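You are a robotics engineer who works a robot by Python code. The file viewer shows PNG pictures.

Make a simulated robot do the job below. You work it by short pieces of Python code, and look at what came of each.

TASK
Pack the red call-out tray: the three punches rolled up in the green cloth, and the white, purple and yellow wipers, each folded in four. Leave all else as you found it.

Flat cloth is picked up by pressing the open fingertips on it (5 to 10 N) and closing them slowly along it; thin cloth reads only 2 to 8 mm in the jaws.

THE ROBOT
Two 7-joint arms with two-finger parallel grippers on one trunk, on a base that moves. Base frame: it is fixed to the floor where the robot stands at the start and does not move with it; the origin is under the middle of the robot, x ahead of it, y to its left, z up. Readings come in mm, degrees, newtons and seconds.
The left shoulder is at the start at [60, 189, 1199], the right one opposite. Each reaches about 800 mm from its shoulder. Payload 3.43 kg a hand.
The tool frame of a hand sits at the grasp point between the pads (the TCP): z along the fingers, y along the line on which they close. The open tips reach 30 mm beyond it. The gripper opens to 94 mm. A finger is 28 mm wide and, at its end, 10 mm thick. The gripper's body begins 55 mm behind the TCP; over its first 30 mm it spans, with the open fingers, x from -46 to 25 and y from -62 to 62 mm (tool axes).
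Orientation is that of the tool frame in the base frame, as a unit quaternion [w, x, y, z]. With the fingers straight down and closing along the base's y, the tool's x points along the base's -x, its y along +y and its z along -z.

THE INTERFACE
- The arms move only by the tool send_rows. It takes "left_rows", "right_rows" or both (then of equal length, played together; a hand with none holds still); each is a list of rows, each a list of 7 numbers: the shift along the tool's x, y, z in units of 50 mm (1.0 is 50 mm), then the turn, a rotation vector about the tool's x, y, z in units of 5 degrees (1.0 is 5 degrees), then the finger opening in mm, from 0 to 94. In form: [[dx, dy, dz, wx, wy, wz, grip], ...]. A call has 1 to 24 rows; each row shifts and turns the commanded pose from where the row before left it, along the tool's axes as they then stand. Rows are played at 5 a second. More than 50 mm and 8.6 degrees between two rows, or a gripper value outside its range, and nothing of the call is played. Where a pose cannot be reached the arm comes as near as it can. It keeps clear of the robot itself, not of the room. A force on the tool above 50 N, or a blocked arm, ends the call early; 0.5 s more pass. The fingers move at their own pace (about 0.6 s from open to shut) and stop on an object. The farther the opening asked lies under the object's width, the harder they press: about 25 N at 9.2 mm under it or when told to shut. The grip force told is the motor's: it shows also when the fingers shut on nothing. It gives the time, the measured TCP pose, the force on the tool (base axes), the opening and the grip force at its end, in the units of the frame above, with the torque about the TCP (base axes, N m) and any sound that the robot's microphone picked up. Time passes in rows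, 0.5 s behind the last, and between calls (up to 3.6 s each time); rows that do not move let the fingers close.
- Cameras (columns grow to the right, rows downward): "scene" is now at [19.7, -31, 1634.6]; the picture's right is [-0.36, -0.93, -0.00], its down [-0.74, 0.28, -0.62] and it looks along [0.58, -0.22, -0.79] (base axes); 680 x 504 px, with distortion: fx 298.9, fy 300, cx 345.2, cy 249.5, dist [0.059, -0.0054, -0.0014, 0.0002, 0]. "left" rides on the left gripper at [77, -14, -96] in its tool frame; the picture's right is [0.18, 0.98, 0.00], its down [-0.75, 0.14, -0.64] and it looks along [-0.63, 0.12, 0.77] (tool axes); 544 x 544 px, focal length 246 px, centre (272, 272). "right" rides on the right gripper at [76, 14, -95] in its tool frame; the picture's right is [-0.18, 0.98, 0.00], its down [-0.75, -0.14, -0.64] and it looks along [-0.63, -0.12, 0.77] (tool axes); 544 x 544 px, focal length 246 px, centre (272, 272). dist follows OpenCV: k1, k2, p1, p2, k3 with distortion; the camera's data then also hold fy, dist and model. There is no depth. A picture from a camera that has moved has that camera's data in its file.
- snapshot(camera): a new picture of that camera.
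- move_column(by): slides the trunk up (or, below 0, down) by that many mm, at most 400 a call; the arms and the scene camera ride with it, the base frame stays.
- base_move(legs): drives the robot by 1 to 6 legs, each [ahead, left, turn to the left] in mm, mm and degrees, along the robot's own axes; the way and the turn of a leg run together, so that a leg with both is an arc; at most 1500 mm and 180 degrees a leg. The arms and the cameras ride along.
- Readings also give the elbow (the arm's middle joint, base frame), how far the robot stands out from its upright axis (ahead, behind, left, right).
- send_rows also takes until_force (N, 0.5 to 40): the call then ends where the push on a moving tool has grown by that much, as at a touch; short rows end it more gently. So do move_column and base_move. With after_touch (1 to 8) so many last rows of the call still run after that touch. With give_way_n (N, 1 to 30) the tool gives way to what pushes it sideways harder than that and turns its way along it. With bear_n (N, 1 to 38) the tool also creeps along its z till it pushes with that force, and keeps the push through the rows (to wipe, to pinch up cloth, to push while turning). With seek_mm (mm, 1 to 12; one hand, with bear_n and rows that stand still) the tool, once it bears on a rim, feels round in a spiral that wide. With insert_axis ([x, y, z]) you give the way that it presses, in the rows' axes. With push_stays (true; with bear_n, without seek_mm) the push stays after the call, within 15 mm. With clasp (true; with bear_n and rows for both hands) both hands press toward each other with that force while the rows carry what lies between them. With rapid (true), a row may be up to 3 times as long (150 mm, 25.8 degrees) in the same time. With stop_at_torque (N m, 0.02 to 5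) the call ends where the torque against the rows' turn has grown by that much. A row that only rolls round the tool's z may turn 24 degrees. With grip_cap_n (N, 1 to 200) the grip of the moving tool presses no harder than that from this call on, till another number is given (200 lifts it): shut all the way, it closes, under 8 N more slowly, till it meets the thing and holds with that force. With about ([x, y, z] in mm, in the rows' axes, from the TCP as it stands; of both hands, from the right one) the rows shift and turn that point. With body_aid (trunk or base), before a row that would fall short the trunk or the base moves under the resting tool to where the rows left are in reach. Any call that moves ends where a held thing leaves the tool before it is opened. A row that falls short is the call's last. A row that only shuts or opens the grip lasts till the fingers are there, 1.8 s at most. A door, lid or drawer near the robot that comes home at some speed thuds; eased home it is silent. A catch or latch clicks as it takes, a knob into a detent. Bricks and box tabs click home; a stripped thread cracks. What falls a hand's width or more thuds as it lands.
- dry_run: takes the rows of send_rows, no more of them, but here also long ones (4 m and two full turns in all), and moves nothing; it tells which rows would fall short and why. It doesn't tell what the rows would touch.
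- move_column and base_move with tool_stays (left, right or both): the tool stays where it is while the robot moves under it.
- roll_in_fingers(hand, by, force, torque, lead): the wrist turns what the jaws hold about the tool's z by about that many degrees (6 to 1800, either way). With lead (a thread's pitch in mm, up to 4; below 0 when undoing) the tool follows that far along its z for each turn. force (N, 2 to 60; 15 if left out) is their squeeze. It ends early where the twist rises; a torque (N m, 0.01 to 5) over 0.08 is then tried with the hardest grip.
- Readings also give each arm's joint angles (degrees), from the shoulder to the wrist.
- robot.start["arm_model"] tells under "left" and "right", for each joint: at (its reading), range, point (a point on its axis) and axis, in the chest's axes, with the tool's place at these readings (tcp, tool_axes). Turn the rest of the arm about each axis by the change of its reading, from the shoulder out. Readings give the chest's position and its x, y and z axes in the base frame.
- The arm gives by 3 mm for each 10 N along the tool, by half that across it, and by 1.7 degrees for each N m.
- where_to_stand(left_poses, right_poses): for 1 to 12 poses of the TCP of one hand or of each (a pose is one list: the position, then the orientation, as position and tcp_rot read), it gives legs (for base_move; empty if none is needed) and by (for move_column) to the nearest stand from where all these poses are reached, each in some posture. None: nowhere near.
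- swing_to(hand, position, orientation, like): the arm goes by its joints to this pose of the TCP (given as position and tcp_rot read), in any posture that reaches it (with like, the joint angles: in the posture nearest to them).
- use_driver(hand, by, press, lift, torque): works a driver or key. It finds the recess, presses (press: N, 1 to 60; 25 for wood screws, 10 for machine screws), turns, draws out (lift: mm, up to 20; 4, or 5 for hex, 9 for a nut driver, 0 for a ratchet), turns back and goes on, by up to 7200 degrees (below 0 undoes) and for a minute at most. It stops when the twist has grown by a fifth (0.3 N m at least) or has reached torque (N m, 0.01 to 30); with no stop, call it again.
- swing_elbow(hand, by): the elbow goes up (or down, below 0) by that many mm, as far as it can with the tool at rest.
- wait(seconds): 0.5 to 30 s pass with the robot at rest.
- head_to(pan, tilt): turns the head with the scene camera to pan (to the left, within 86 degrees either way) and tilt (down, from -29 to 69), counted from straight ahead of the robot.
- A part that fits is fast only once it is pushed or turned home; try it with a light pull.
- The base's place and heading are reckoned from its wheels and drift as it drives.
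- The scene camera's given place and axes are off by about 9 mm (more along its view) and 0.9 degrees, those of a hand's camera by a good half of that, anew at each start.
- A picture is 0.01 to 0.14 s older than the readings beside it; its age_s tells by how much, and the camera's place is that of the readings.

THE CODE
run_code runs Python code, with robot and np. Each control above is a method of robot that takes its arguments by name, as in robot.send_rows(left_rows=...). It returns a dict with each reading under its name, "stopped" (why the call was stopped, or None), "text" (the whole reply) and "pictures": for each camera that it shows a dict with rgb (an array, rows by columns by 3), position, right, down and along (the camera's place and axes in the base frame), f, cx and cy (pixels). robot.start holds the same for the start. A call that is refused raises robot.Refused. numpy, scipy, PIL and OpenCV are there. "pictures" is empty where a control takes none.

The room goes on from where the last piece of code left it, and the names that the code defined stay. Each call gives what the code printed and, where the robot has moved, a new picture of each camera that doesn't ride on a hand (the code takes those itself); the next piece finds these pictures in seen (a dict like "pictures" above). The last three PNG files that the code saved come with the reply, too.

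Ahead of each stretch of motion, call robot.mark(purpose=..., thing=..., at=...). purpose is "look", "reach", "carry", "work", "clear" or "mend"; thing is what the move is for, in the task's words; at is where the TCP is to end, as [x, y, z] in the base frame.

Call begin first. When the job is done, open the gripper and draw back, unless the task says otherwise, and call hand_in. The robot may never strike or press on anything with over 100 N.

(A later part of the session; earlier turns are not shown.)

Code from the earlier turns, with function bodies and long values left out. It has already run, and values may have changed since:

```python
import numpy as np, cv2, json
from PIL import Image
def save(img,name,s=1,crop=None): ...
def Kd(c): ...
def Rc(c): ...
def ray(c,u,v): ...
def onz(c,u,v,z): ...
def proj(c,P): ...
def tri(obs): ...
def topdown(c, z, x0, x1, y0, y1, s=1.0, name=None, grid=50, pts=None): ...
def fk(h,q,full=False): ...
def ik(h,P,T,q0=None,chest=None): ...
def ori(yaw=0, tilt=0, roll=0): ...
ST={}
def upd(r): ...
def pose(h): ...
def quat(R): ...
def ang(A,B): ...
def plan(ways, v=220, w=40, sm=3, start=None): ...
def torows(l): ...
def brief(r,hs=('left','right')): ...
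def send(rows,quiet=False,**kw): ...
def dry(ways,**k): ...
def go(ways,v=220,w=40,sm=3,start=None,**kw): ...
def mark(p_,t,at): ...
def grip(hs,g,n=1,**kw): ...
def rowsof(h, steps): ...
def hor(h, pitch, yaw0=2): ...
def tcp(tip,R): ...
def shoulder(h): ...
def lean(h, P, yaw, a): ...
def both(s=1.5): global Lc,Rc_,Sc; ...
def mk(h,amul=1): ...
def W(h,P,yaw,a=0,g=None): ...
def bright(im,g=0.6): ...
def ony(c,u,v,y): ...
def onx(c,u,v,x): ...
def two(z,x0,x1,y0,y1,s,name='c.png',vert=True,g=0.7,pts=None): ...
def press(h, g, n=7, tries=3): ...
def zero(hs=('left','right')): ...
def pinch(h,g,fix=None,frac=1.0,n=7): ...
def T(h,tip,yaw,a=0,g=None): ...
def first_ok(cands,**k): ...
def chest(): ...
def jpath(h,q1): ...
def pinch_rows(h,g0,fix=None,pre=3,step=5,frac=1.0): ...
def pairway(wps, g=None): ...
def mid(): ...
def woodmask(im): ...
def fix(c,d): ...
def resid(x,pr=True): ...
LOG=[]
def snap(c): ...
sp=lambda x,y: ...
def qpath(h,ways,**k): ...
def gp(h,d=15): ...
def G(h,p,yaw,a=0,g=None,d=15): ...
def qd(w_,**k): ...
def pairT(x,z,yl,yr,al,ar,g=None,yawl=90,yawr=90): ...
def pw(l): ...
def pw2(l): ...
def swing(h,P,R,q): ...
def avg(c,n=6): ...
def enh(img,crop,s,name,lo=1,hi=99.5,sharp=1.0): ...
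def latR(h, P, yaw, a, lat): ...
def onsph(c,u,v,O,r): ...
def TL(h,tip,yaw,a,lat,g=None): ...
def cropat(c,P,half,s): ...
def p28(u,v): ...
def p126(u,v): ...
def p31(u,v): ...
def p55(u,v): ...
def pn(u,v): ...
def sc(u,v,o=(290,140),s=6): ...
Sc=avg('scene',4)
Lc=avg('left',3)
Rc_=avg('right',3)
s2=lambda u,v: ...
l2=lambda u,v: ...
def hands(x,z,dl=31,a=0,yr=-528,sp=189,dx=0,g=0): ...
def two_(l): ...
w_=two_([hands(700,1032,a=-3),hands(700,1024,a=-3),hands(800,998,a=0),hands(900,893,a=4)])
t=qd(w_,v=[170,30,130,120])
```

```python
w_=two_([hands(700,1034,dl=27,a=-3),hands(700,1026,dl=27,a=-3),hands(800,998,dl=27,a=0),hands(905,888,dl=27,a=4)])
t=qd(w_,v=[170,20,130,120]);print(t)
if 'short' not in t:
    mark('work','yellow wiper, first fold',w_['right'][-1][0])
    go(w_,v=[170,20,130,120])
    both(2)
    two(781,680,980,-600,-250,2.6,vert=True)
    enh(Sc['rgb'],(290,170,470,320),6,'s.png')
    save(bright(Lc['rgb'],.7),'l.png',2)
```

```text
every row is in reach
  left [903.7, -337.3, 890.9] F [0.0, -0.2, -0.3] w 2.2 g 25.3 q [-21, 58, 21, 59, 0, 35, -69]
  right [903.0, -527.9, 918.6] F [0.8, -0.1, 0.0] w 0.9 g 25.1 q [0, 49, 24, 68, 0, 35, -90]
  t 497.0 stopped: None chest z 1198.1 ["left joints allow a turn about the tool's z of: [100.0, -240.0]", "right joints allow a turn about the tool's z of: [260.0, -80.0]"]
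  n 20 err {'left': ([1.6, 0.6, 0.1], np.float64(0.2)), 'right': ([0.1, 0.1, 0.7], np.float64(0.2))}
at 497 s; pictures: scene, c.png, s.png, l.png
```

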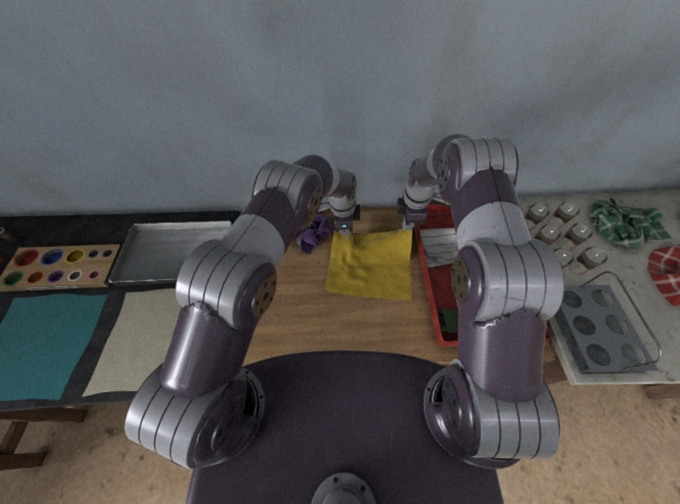

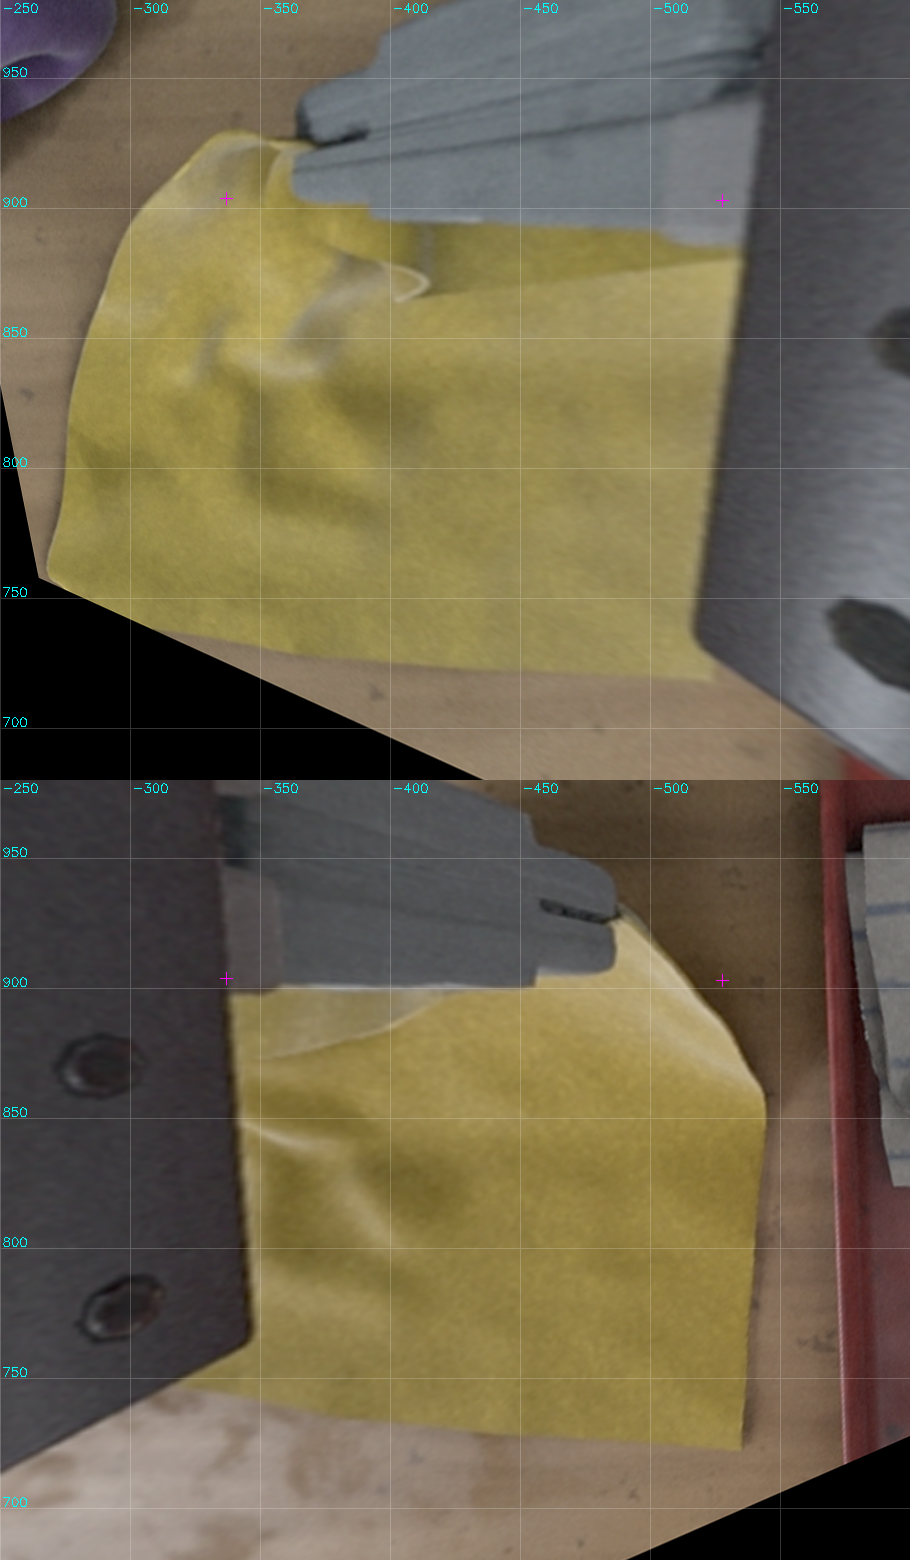

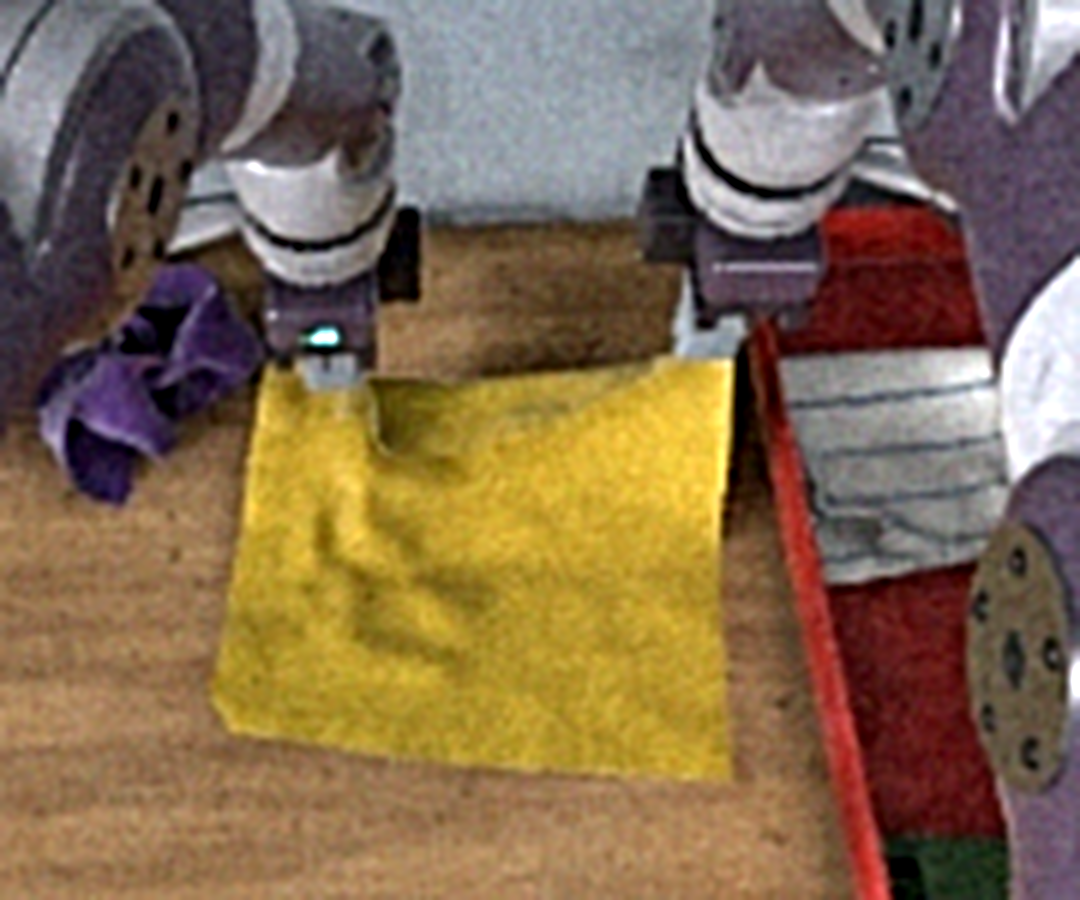

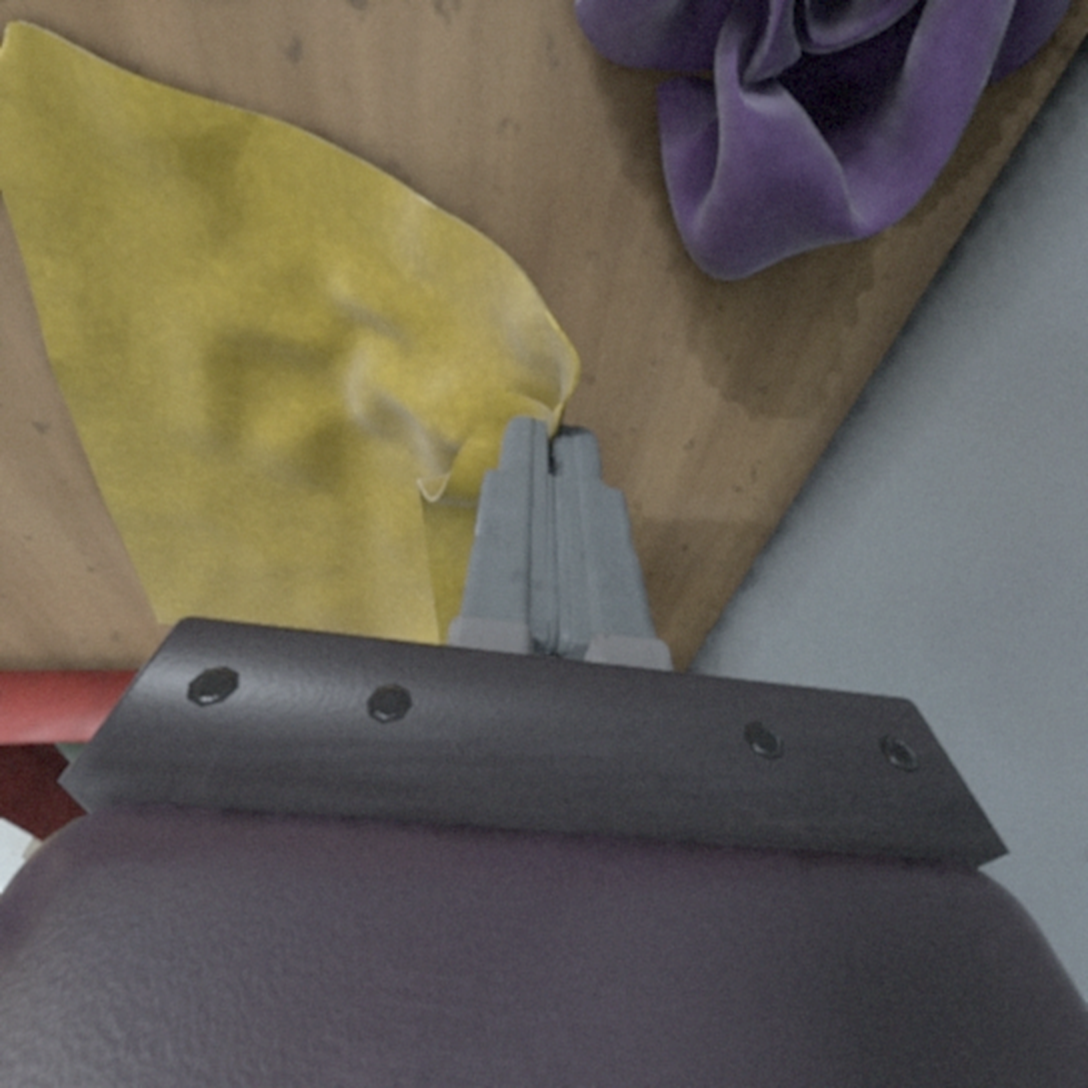

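```python
w_={'left':[T('left',(868,-338,856),-100,2,0),T('left',(830,-337,843),-115,-1,0),T('left',(793,-335,822),-130,-4,0)],
    'right':[T('right',(850,-526,882),90,0,0),T('right',(795,-524,858),88,-4,0),T('right',(750,-522,818),86,-7,0)]}
t=qd(w_,v=90);print(t)
print(qd({'left':[T('left',(789,-335,790),-135,-4,0)],'right':[T('right',(740,-522,792),86,-8,0)]}))
if 'short' not in t:
    go(w_,v=90)
    both(2)
    two(783,680,920,-600,-230,3,vert=True)
    enh(Sc['rgb'],(290,200,450,330),7,'s.png')
    Image.fromarray(np.hstack([bright(Lc['rgb'],.7),bright(Rc_['rgb'],.8)]).astype(np.uint8)).resize((1632,816),Image.LANCZOS).save('l.png')
```

```text
every row is in reach
every row is in reach
  left [795.4, -336.4, 851.5] F [-0.5, 0.3, -0.3] w 2.2 g 25.0 q [-26, 52, 30, 71, 0, 31, -103]
  right [753.5, -521.2, 845.9] F [0.8, -0.4, 0.1] w 0.7 g 24.8 q [-1, 43, 38, 86, 1, 20, -86]
  t 499.8 stopped: None chest z 1198.0 ["left joints allow a turn about the tool's z of: [60.0, -270.0]", "right joints allow a turn about the tool's z of: [250.0, -80.0]"]
  n 12 err {'left': ([0.5, -0.5, -0.4], np.float64(0.4)), 'right': ([-0.2, 0.7, -1.9], np.float64(0.4))}
at 500 s; pictures: scene, c.png, s.png, l.png
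```

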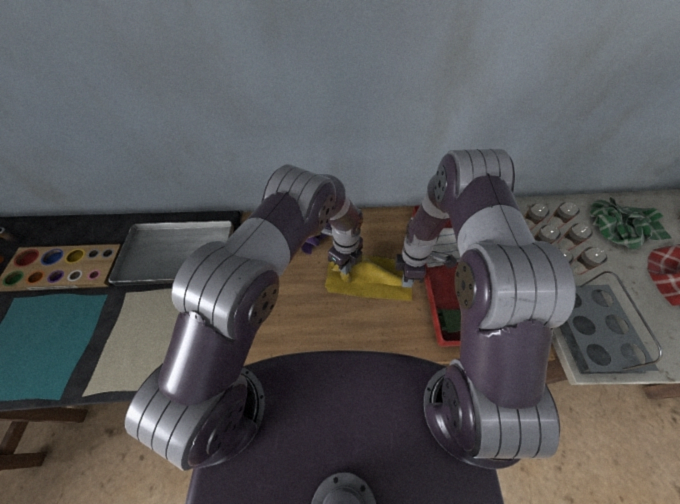

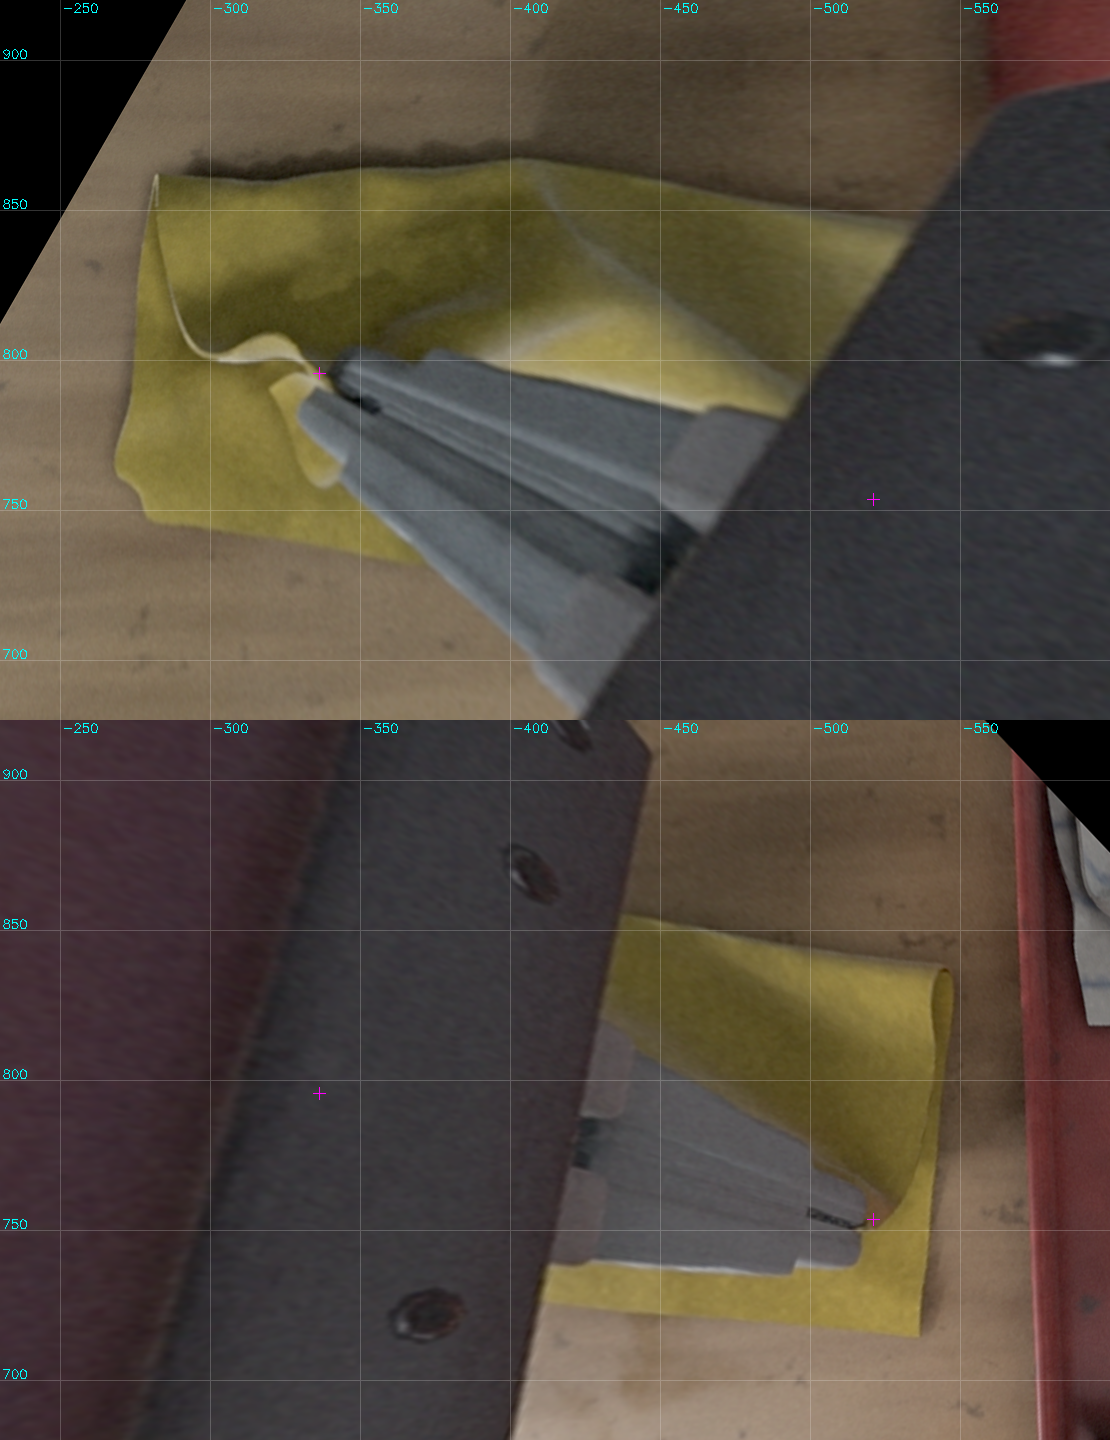

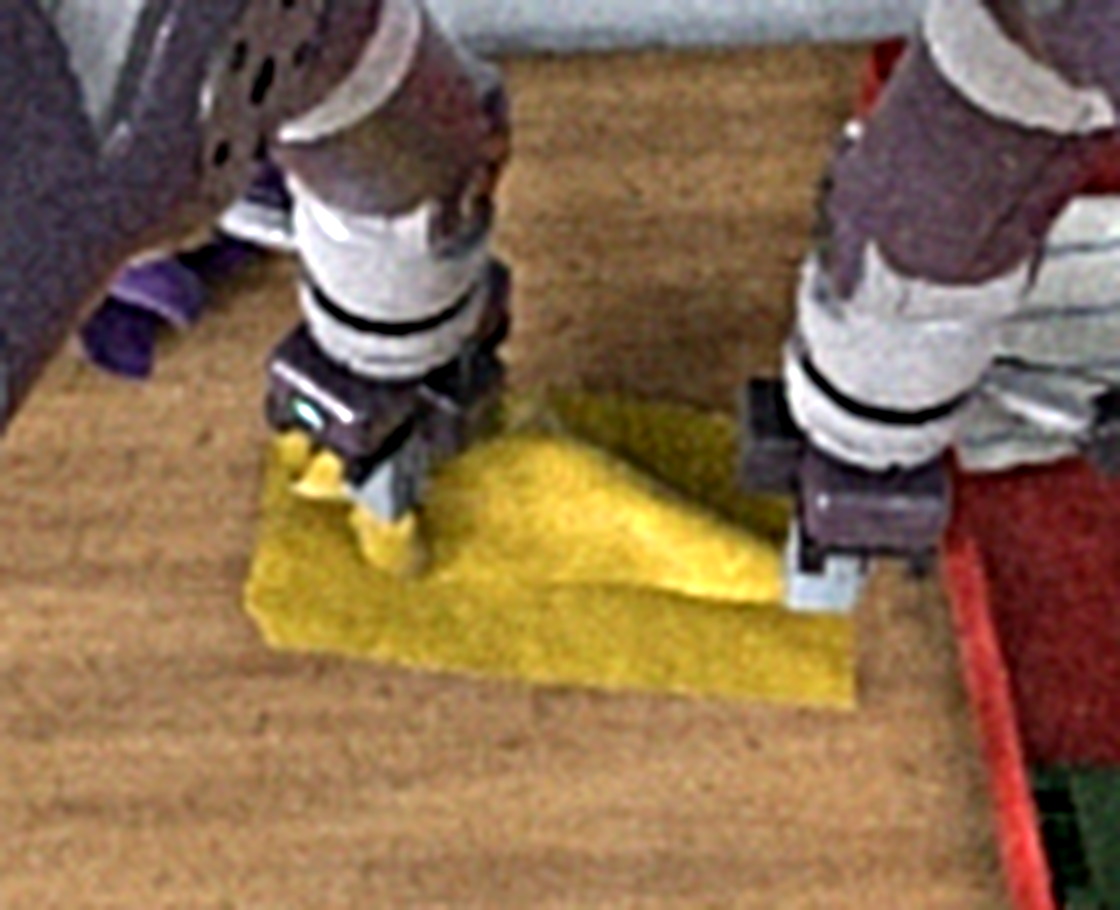

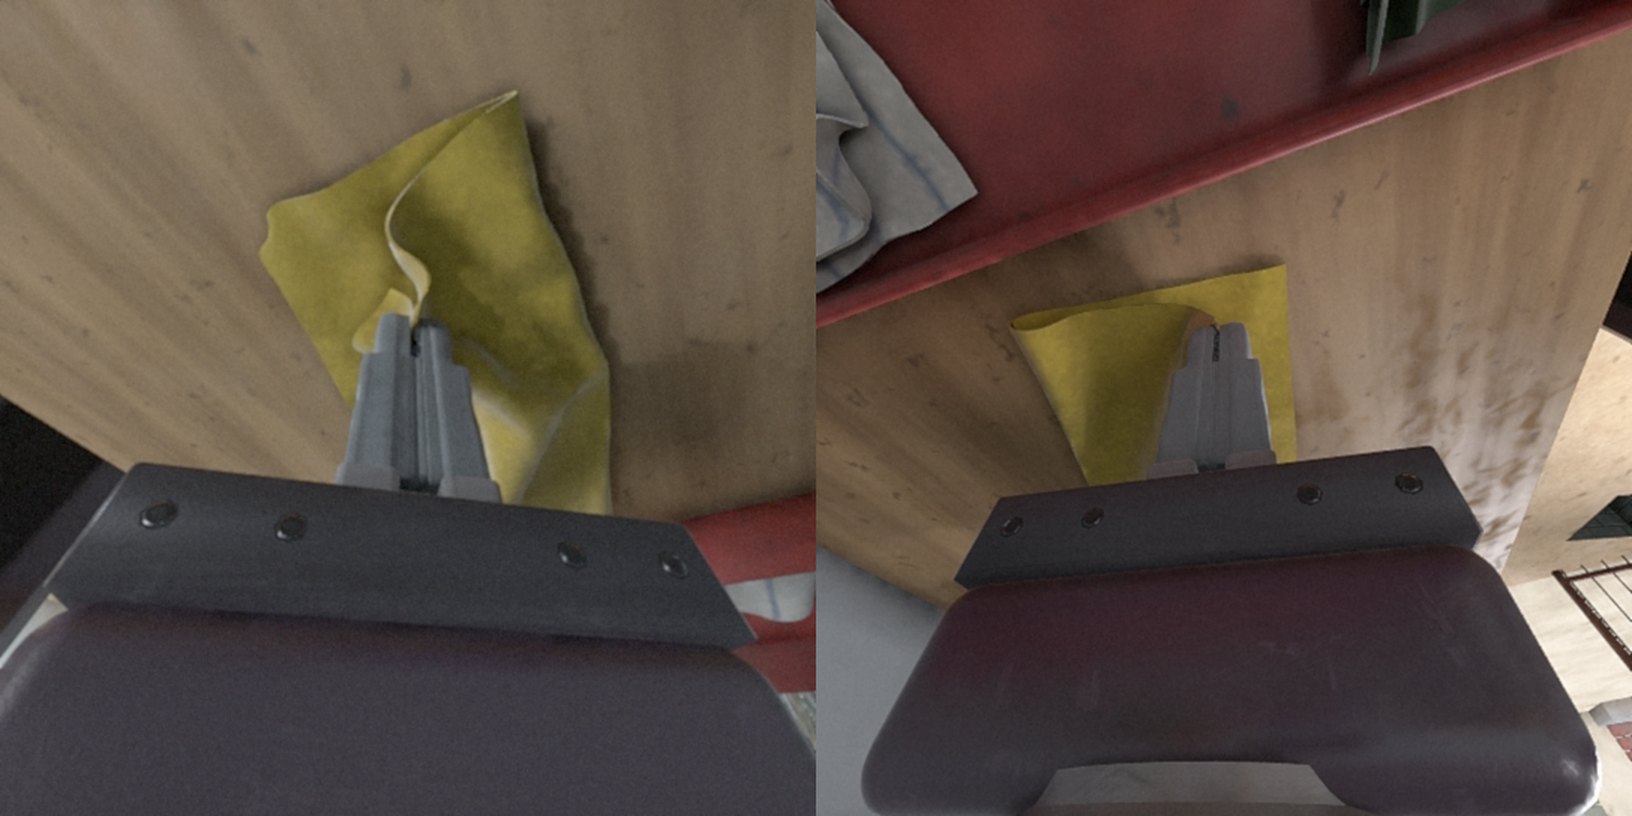

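```python
Rl=pose('left')[1]
cd=-Rl[:2,1]/np.linalg.norm(Rl[:2,1]);print(cd)
p1=np.array([785,-335,812.]);p2=p1+np.r_[cd*26,-6];p3=p1+np.r_[cd*36,-15]
w_={'left':[(tcp(p1,Rl),Rl,0)],'right':[T('right',(737,-522,795),86,-8,0)]}
go(w_,v=60)
w_={'left':[(tcp(p2,Rl),Rl,54),(tcp(p3,Rl),Rl,60)]}
go(w_,v=50)
both(2)
two(783,680,920,-600,-230,3,vert=True)
enh(Sc['rgb'],(290,200,450,330),7,'s.png')
Image.fromarray(np.hstack([bright(Lc['rgb'],.7),bright(Rc_['rgb'],.8)]).astype(np.uint8)).resize((1632,816),Image.LANCZOS).save('l.png')
```

```text
[-0.76690614  0.64175928]
  left [786.2, -335.9, 841.4] F [-0.9, 0.7, -0.8] w 2.2 g 25.0 q [-26, 53, 31, 72, 0, 29, -103]
  right [741.7, -521.3, 825.4] F [1.3, -0.3, 0.0] w 0.7 g 25.3 q [-2, 46, 39, 84, 0, 19, -85]
  t 501.4 stopped: None chest z 1198.0 ["left joints allow a turn about the tool's z of: [60.0, -270.0]", "right joints allow a turn about the tool's z of: [250.0, -80.0]"]
  n 5 err {'left': ([-0.7, 0.2, -0.5], np.float64(0.0)), 'right': ([0.5, 0.6, 0.7], np.float64(0.3))}
  left [759.6, -313.4, 827.4] F [-0.6, 0.6, -0.6] w 58.3 g 0.0 q [-25, 50, 35, 77, -1, 22, -104]
  t 503.0 stopped: None chest z 1198.1 ["left joints allow a turn about the tool's z of: [60.0, -270.0]"]
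  n 6 err {'left': ([0.3, -0.4, 0.5], np.float64(0.2))}
at 503 s; pictures: scene, c.png, s.png, l.png
```

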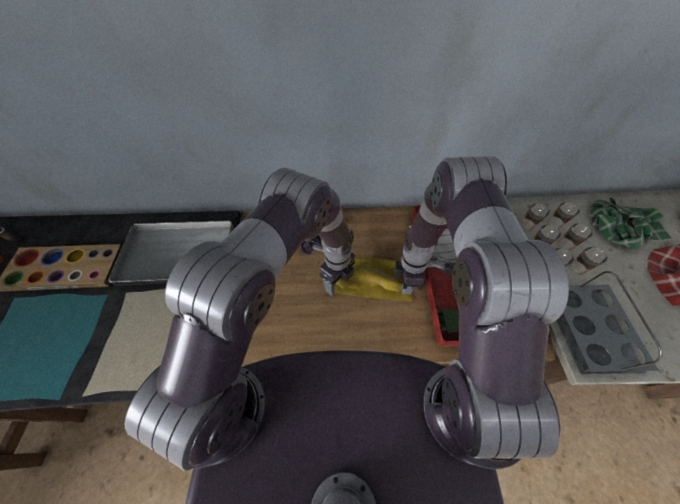

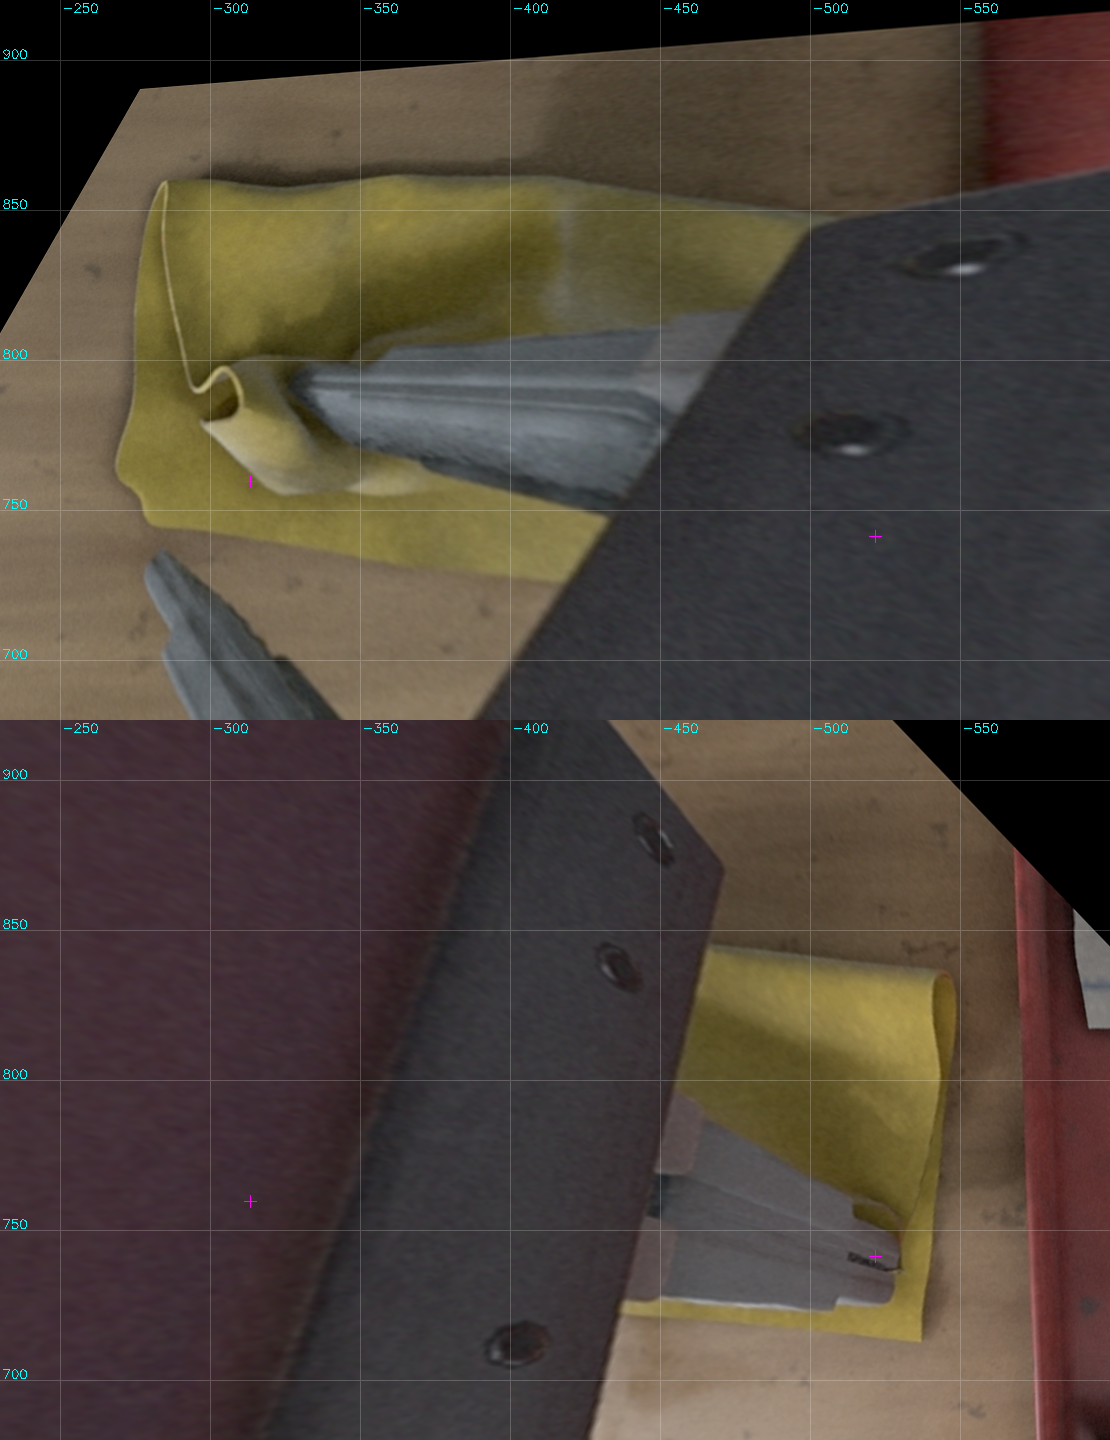

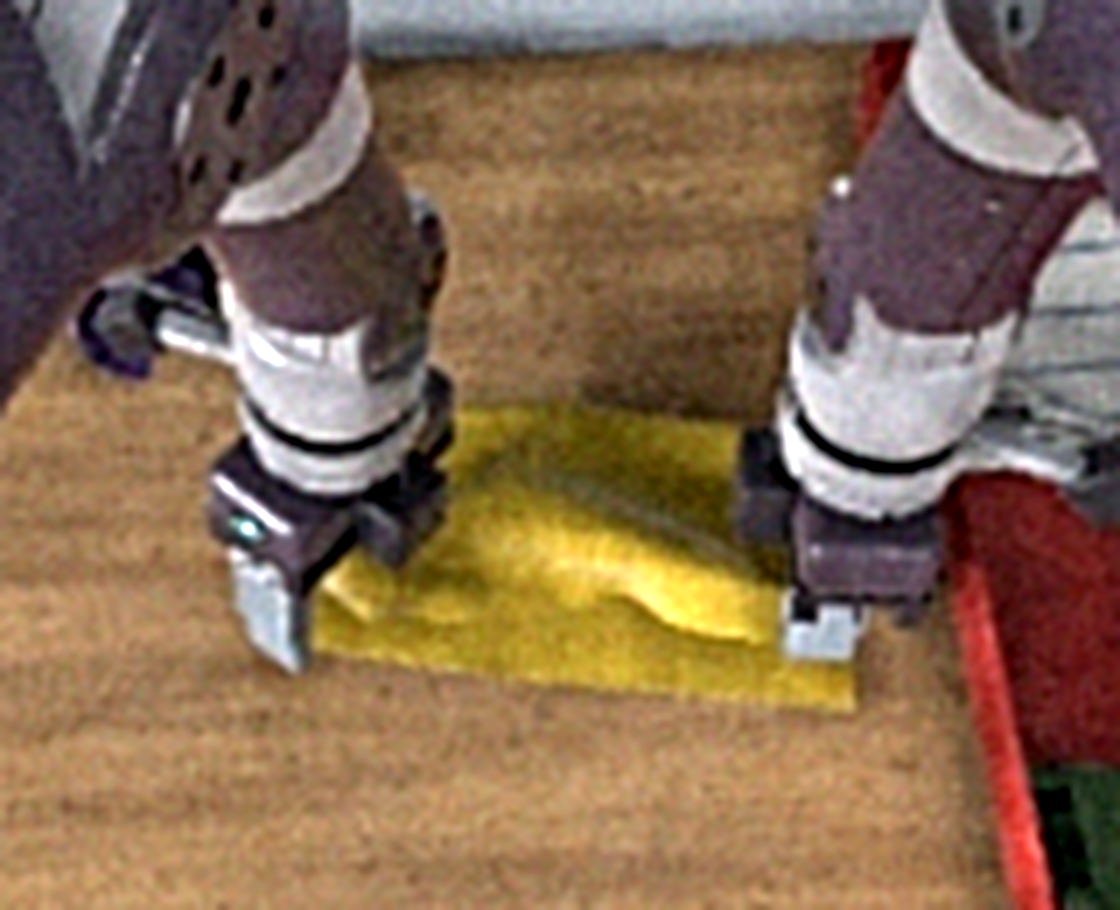

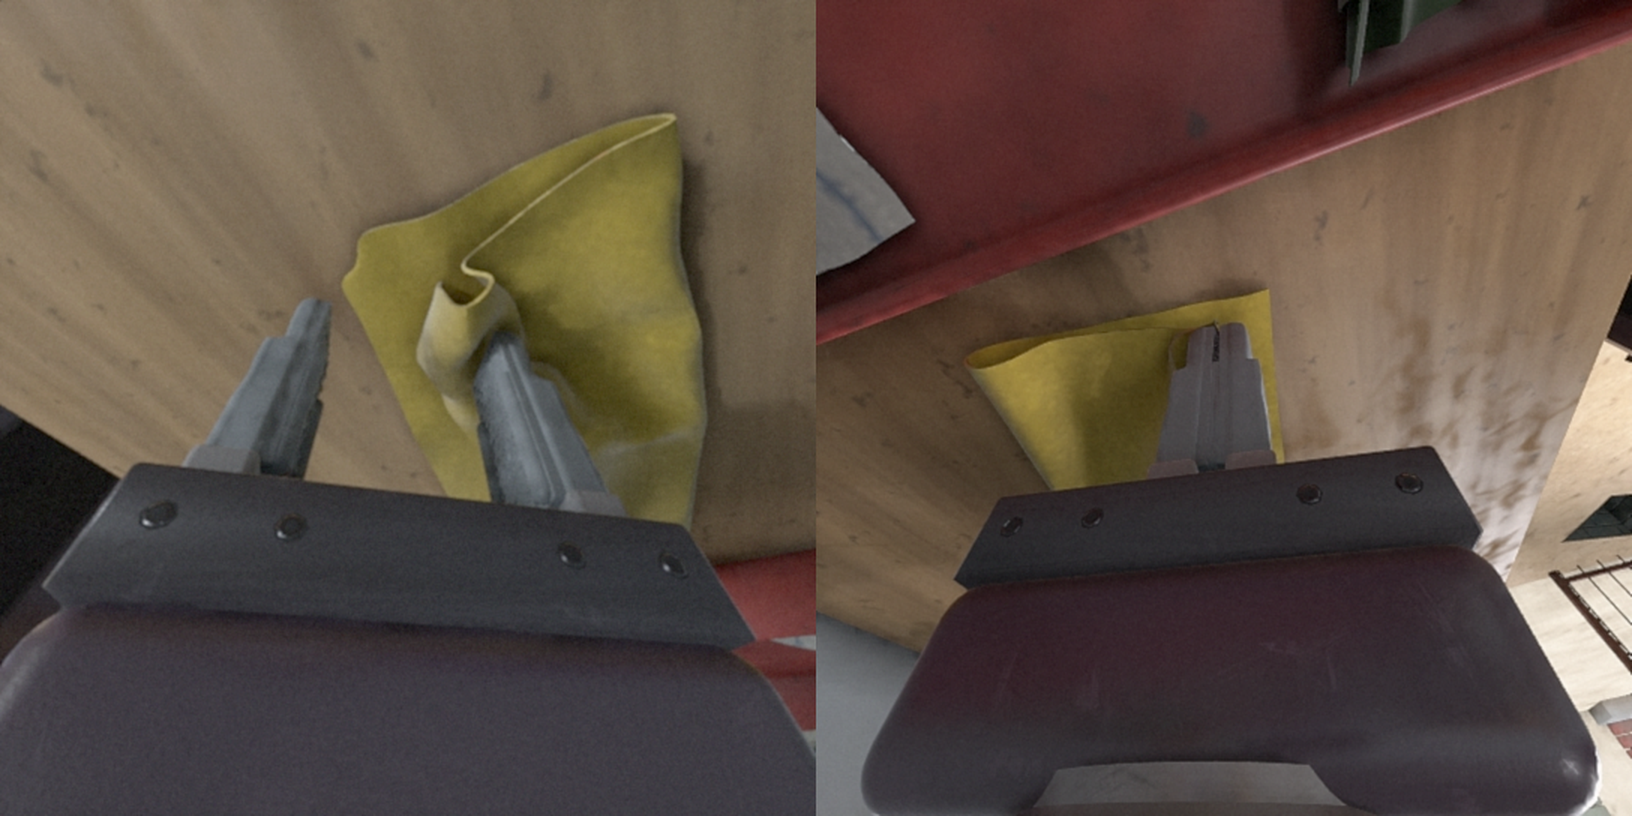

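```python
P,Rl=pose('left')
mark('clear','yellow wiper',P+[0,0,32])
go({'left':[(P+np.r_[-cd*3,32],Rl,60)]},v=80)
Lc=avg('left',3);Sc=avg('scene',3)
enh(Lc['rgb'],(180,60,460,330),4.5,'l.png',sharp=1.2)
enh(Sc['rgb'],(315,240,425,305),11,'s.png')
```

```text
left [762.1, -314.7, 859.7] F [-0.8, 0.5, -0.4] w 58.3 g 0.0 q [-25, 45, 34, 80, 0, 24, -104]
  t 504.4 stopped: None chest z 1198.1 ["left joints allow a turn about the tool's z of: [60.0, -270.0]"]
  n 5 err {'left': ([0.2, 0.6, 0.3], np.float64(0.2))}
at 504 s; pictures: scene, l.png, s.png
```

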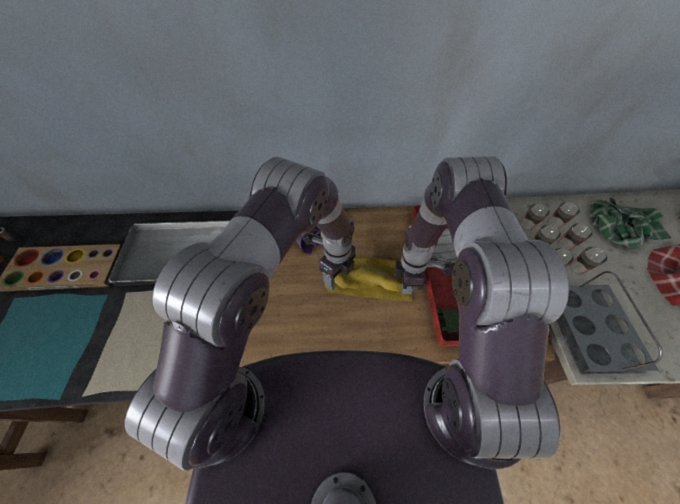

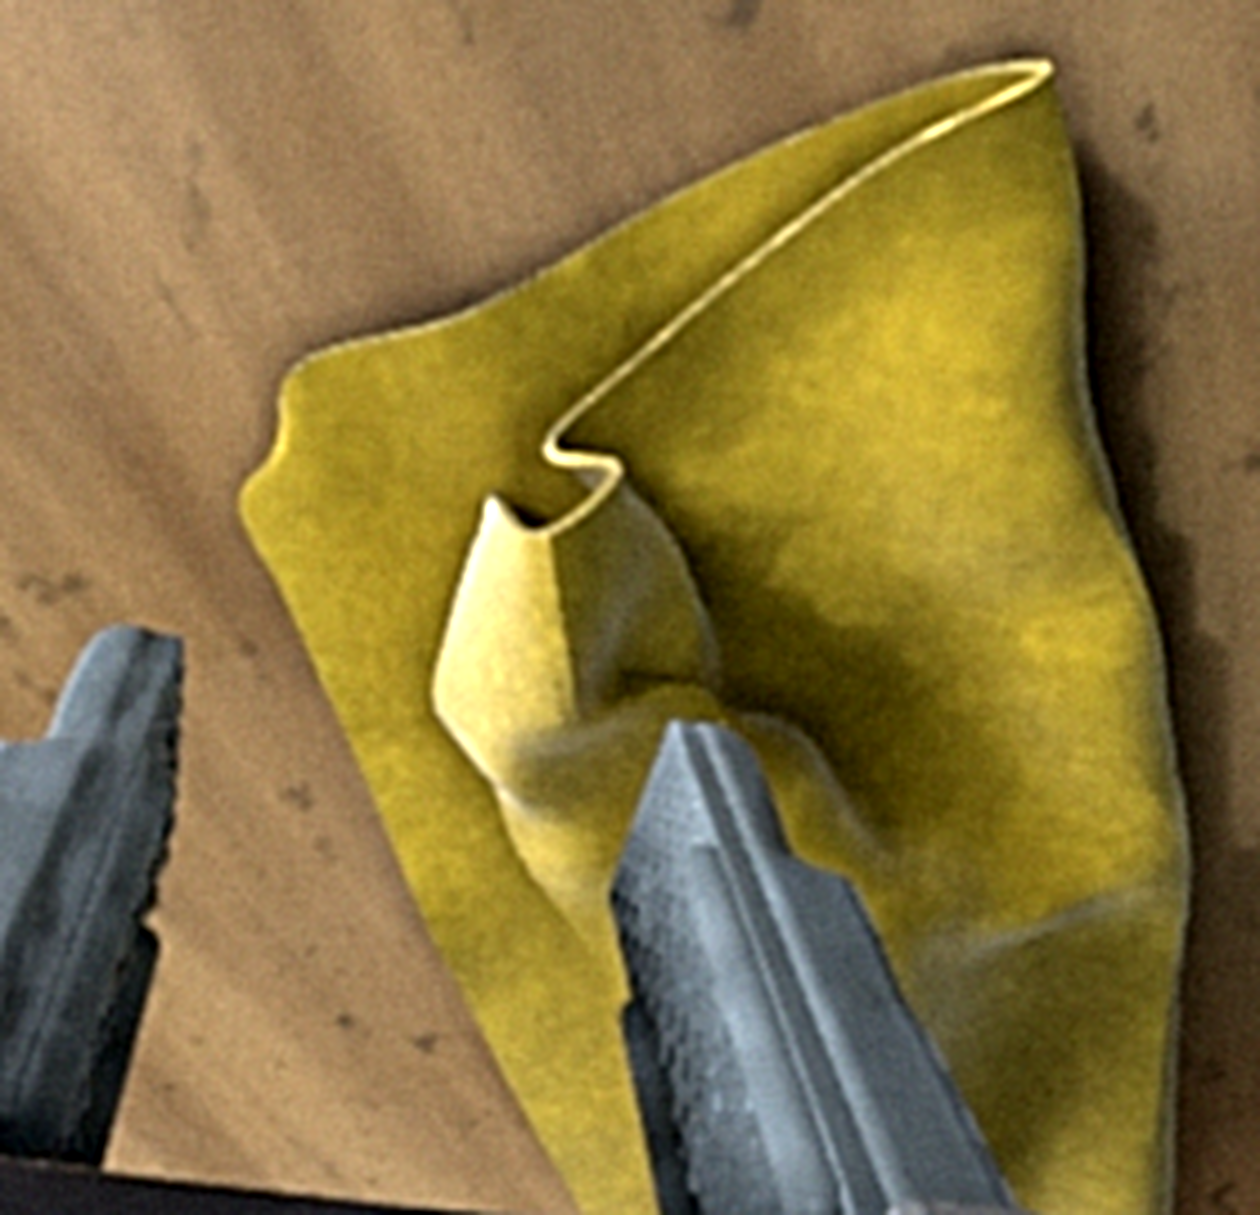

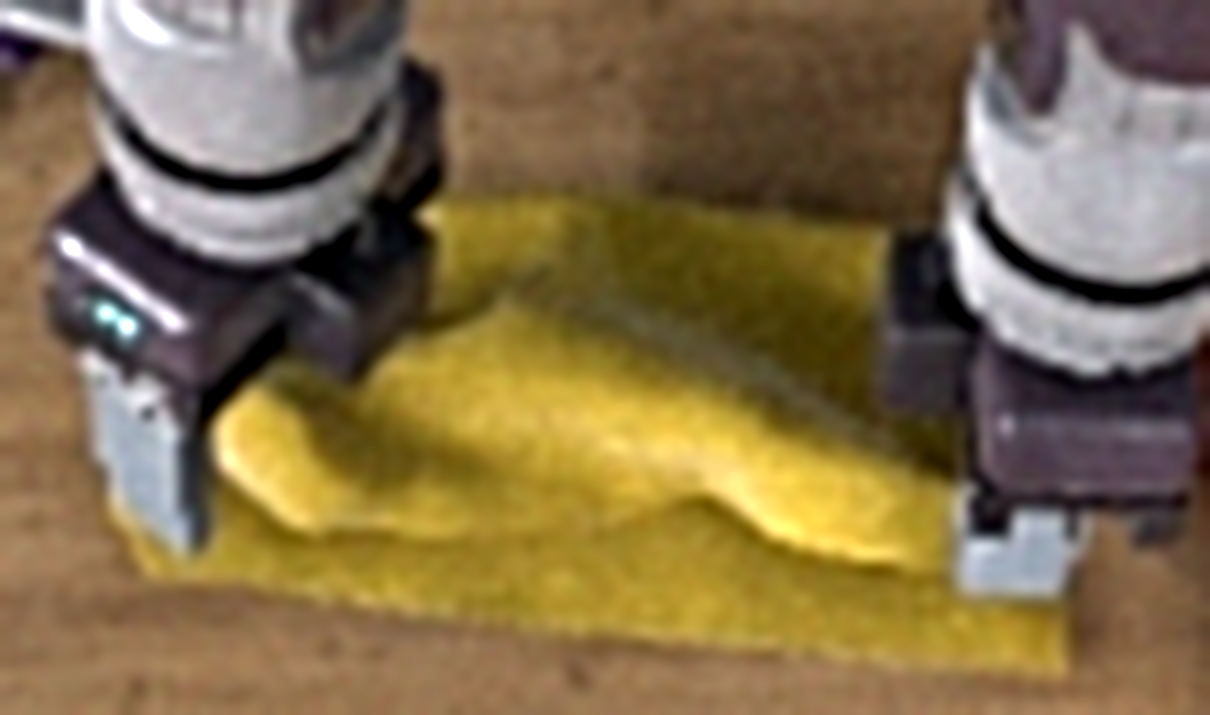

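```python
s3=lambda u,v:(Sc,315+u/11,240+v/11)
l3=lambda u,v:(Lc,180+u/4.5,60+v/4.5)
Lp=[l[1] for l in LOG if l[0]=='left' and abs(l[1]['position'][2]-Lc['position'][2]+32)<3][-1]
lp=lambda u,v:(Lp,u/1.5,v/1.5)
for n,a,b in [('foldend',(1050,68),(675,118)),('Ccut',(243,497),(343,283)),('valley',(548,447),(463,266)),('back',(622,470),(493,280)),('crest',(540,535),(465,304)),('down',(492,497),(440,285)),('kink',(435,695),(420,358))]:
    print(n,tri([l3(*a),lp(*b)]),onz(*l3(*a),785).round(),onz(*l3(*a),805).round())
print(tri([l3(492,497),s3(218,440)]),tri([l3(435,695),s3(305,530)]))
print('scene bias',onz(*s3(150,575),781),onz(*l3(243,497),781),onz(*s3(1068,670),781))
```

```text
foldend (array([ 856.5, -282.9,  791.6]), [0.5, 0.5]) [ 859. -284.  785.] [ 853. -280.  805.]
Ccut (array([ 750.2, -278. ,  792.4]), [0.0, 0.0]) [ 748. -279.  785.] [ 755. -276.  805.]
valley (array([ 791.5, -291.1,  796.7]), [0.2, 0.2]) [ 791. -294.  785.] [ 793. -289.  805.]
back (array([ 799.6, -293.4,  813. ]), [0.5, 0.5]) [ 799. -302.  785.] [ 800. -296.  805.]
crest (array([ 789.3, -293.9,  819.2]), [0.4, 0.4]) [ 784. -305.  785.] [ 787. -298.  805.]
down (array([ 782.2, -293. ,  797.9]), [0.3, 0.3]) [ 780. -297.  785.] [ 784. -291.  805.]
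kink (array([ 762. , -315.2,  798.7]), [0.3, 0.3]) [ 758. -321.  785.] [ 764. -312.  805.]
(array([ 781.6, -303.4,  778.9]), [5.4, 5.4]) (array([ 756.2, -329.4,  773.8]), [4.2, 4.2])
scene bias [ 742.07887343 -289.87509029  781.        ] [ 746.13096793 -279.9293015   781.        ] [ 712.57239472 -540.86091562  781.        ]
at 504 s; pictures: none, as the robot has not moved
```

```python
Rl=pose('left')[1]
p=np.array([779,-312,785.])
mark('mend','yellow wiper, tucked corner',tcp(p,Rl))
go({'left':[(tcp(p+[0,0,38],Rl),Rl,46),(tcp(p,Rl),Rl,46)]},v=70)
a=snap('left')
gs=[38,30,23,16,12,8,4.5,4.5,0,0]
r=send({'left':[[0,0,0,0,0,0,g] for g in gs]})
b=snap('left')
Image.fromarray(np.hstack([cv2.resize(np.ascontiguousarray(bright(x['rgb'],.7)[100:330,180:380]).astype(np.uint8),None,fx=4,fy=4,interpolation=cv2.INTER_CUBIC) for x in (a,b)])).save('m.png')
```

```text
left [780.5, -314.1, 814.2] F [-0.8, 0.6, -0.2] w 47.3 g 0.1 q [-24, 55, 33, 72, -1, 24, -104]
  t 506.1 stopped: None chest z 1198.0 ["left joints allow a turn about the tool's z of: [60.0, -270.0]"]
  n 7 err {'left': ([-0.4, -1.0, -0.7], np.float64(0.0))}
  left [780.4, -313.6, 814.7] F [-0.6, 0.4, -0.3] w 8.1 g 20.5 q [-24, 55, 33, 72, 0, 24, -105]
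  t 514.0 stopped: None chest z 1198.1 ["left joints allow a turn about the tool's z of: [60.0, -270.0]"]
at 514 s; pictures: scene, m.png
```

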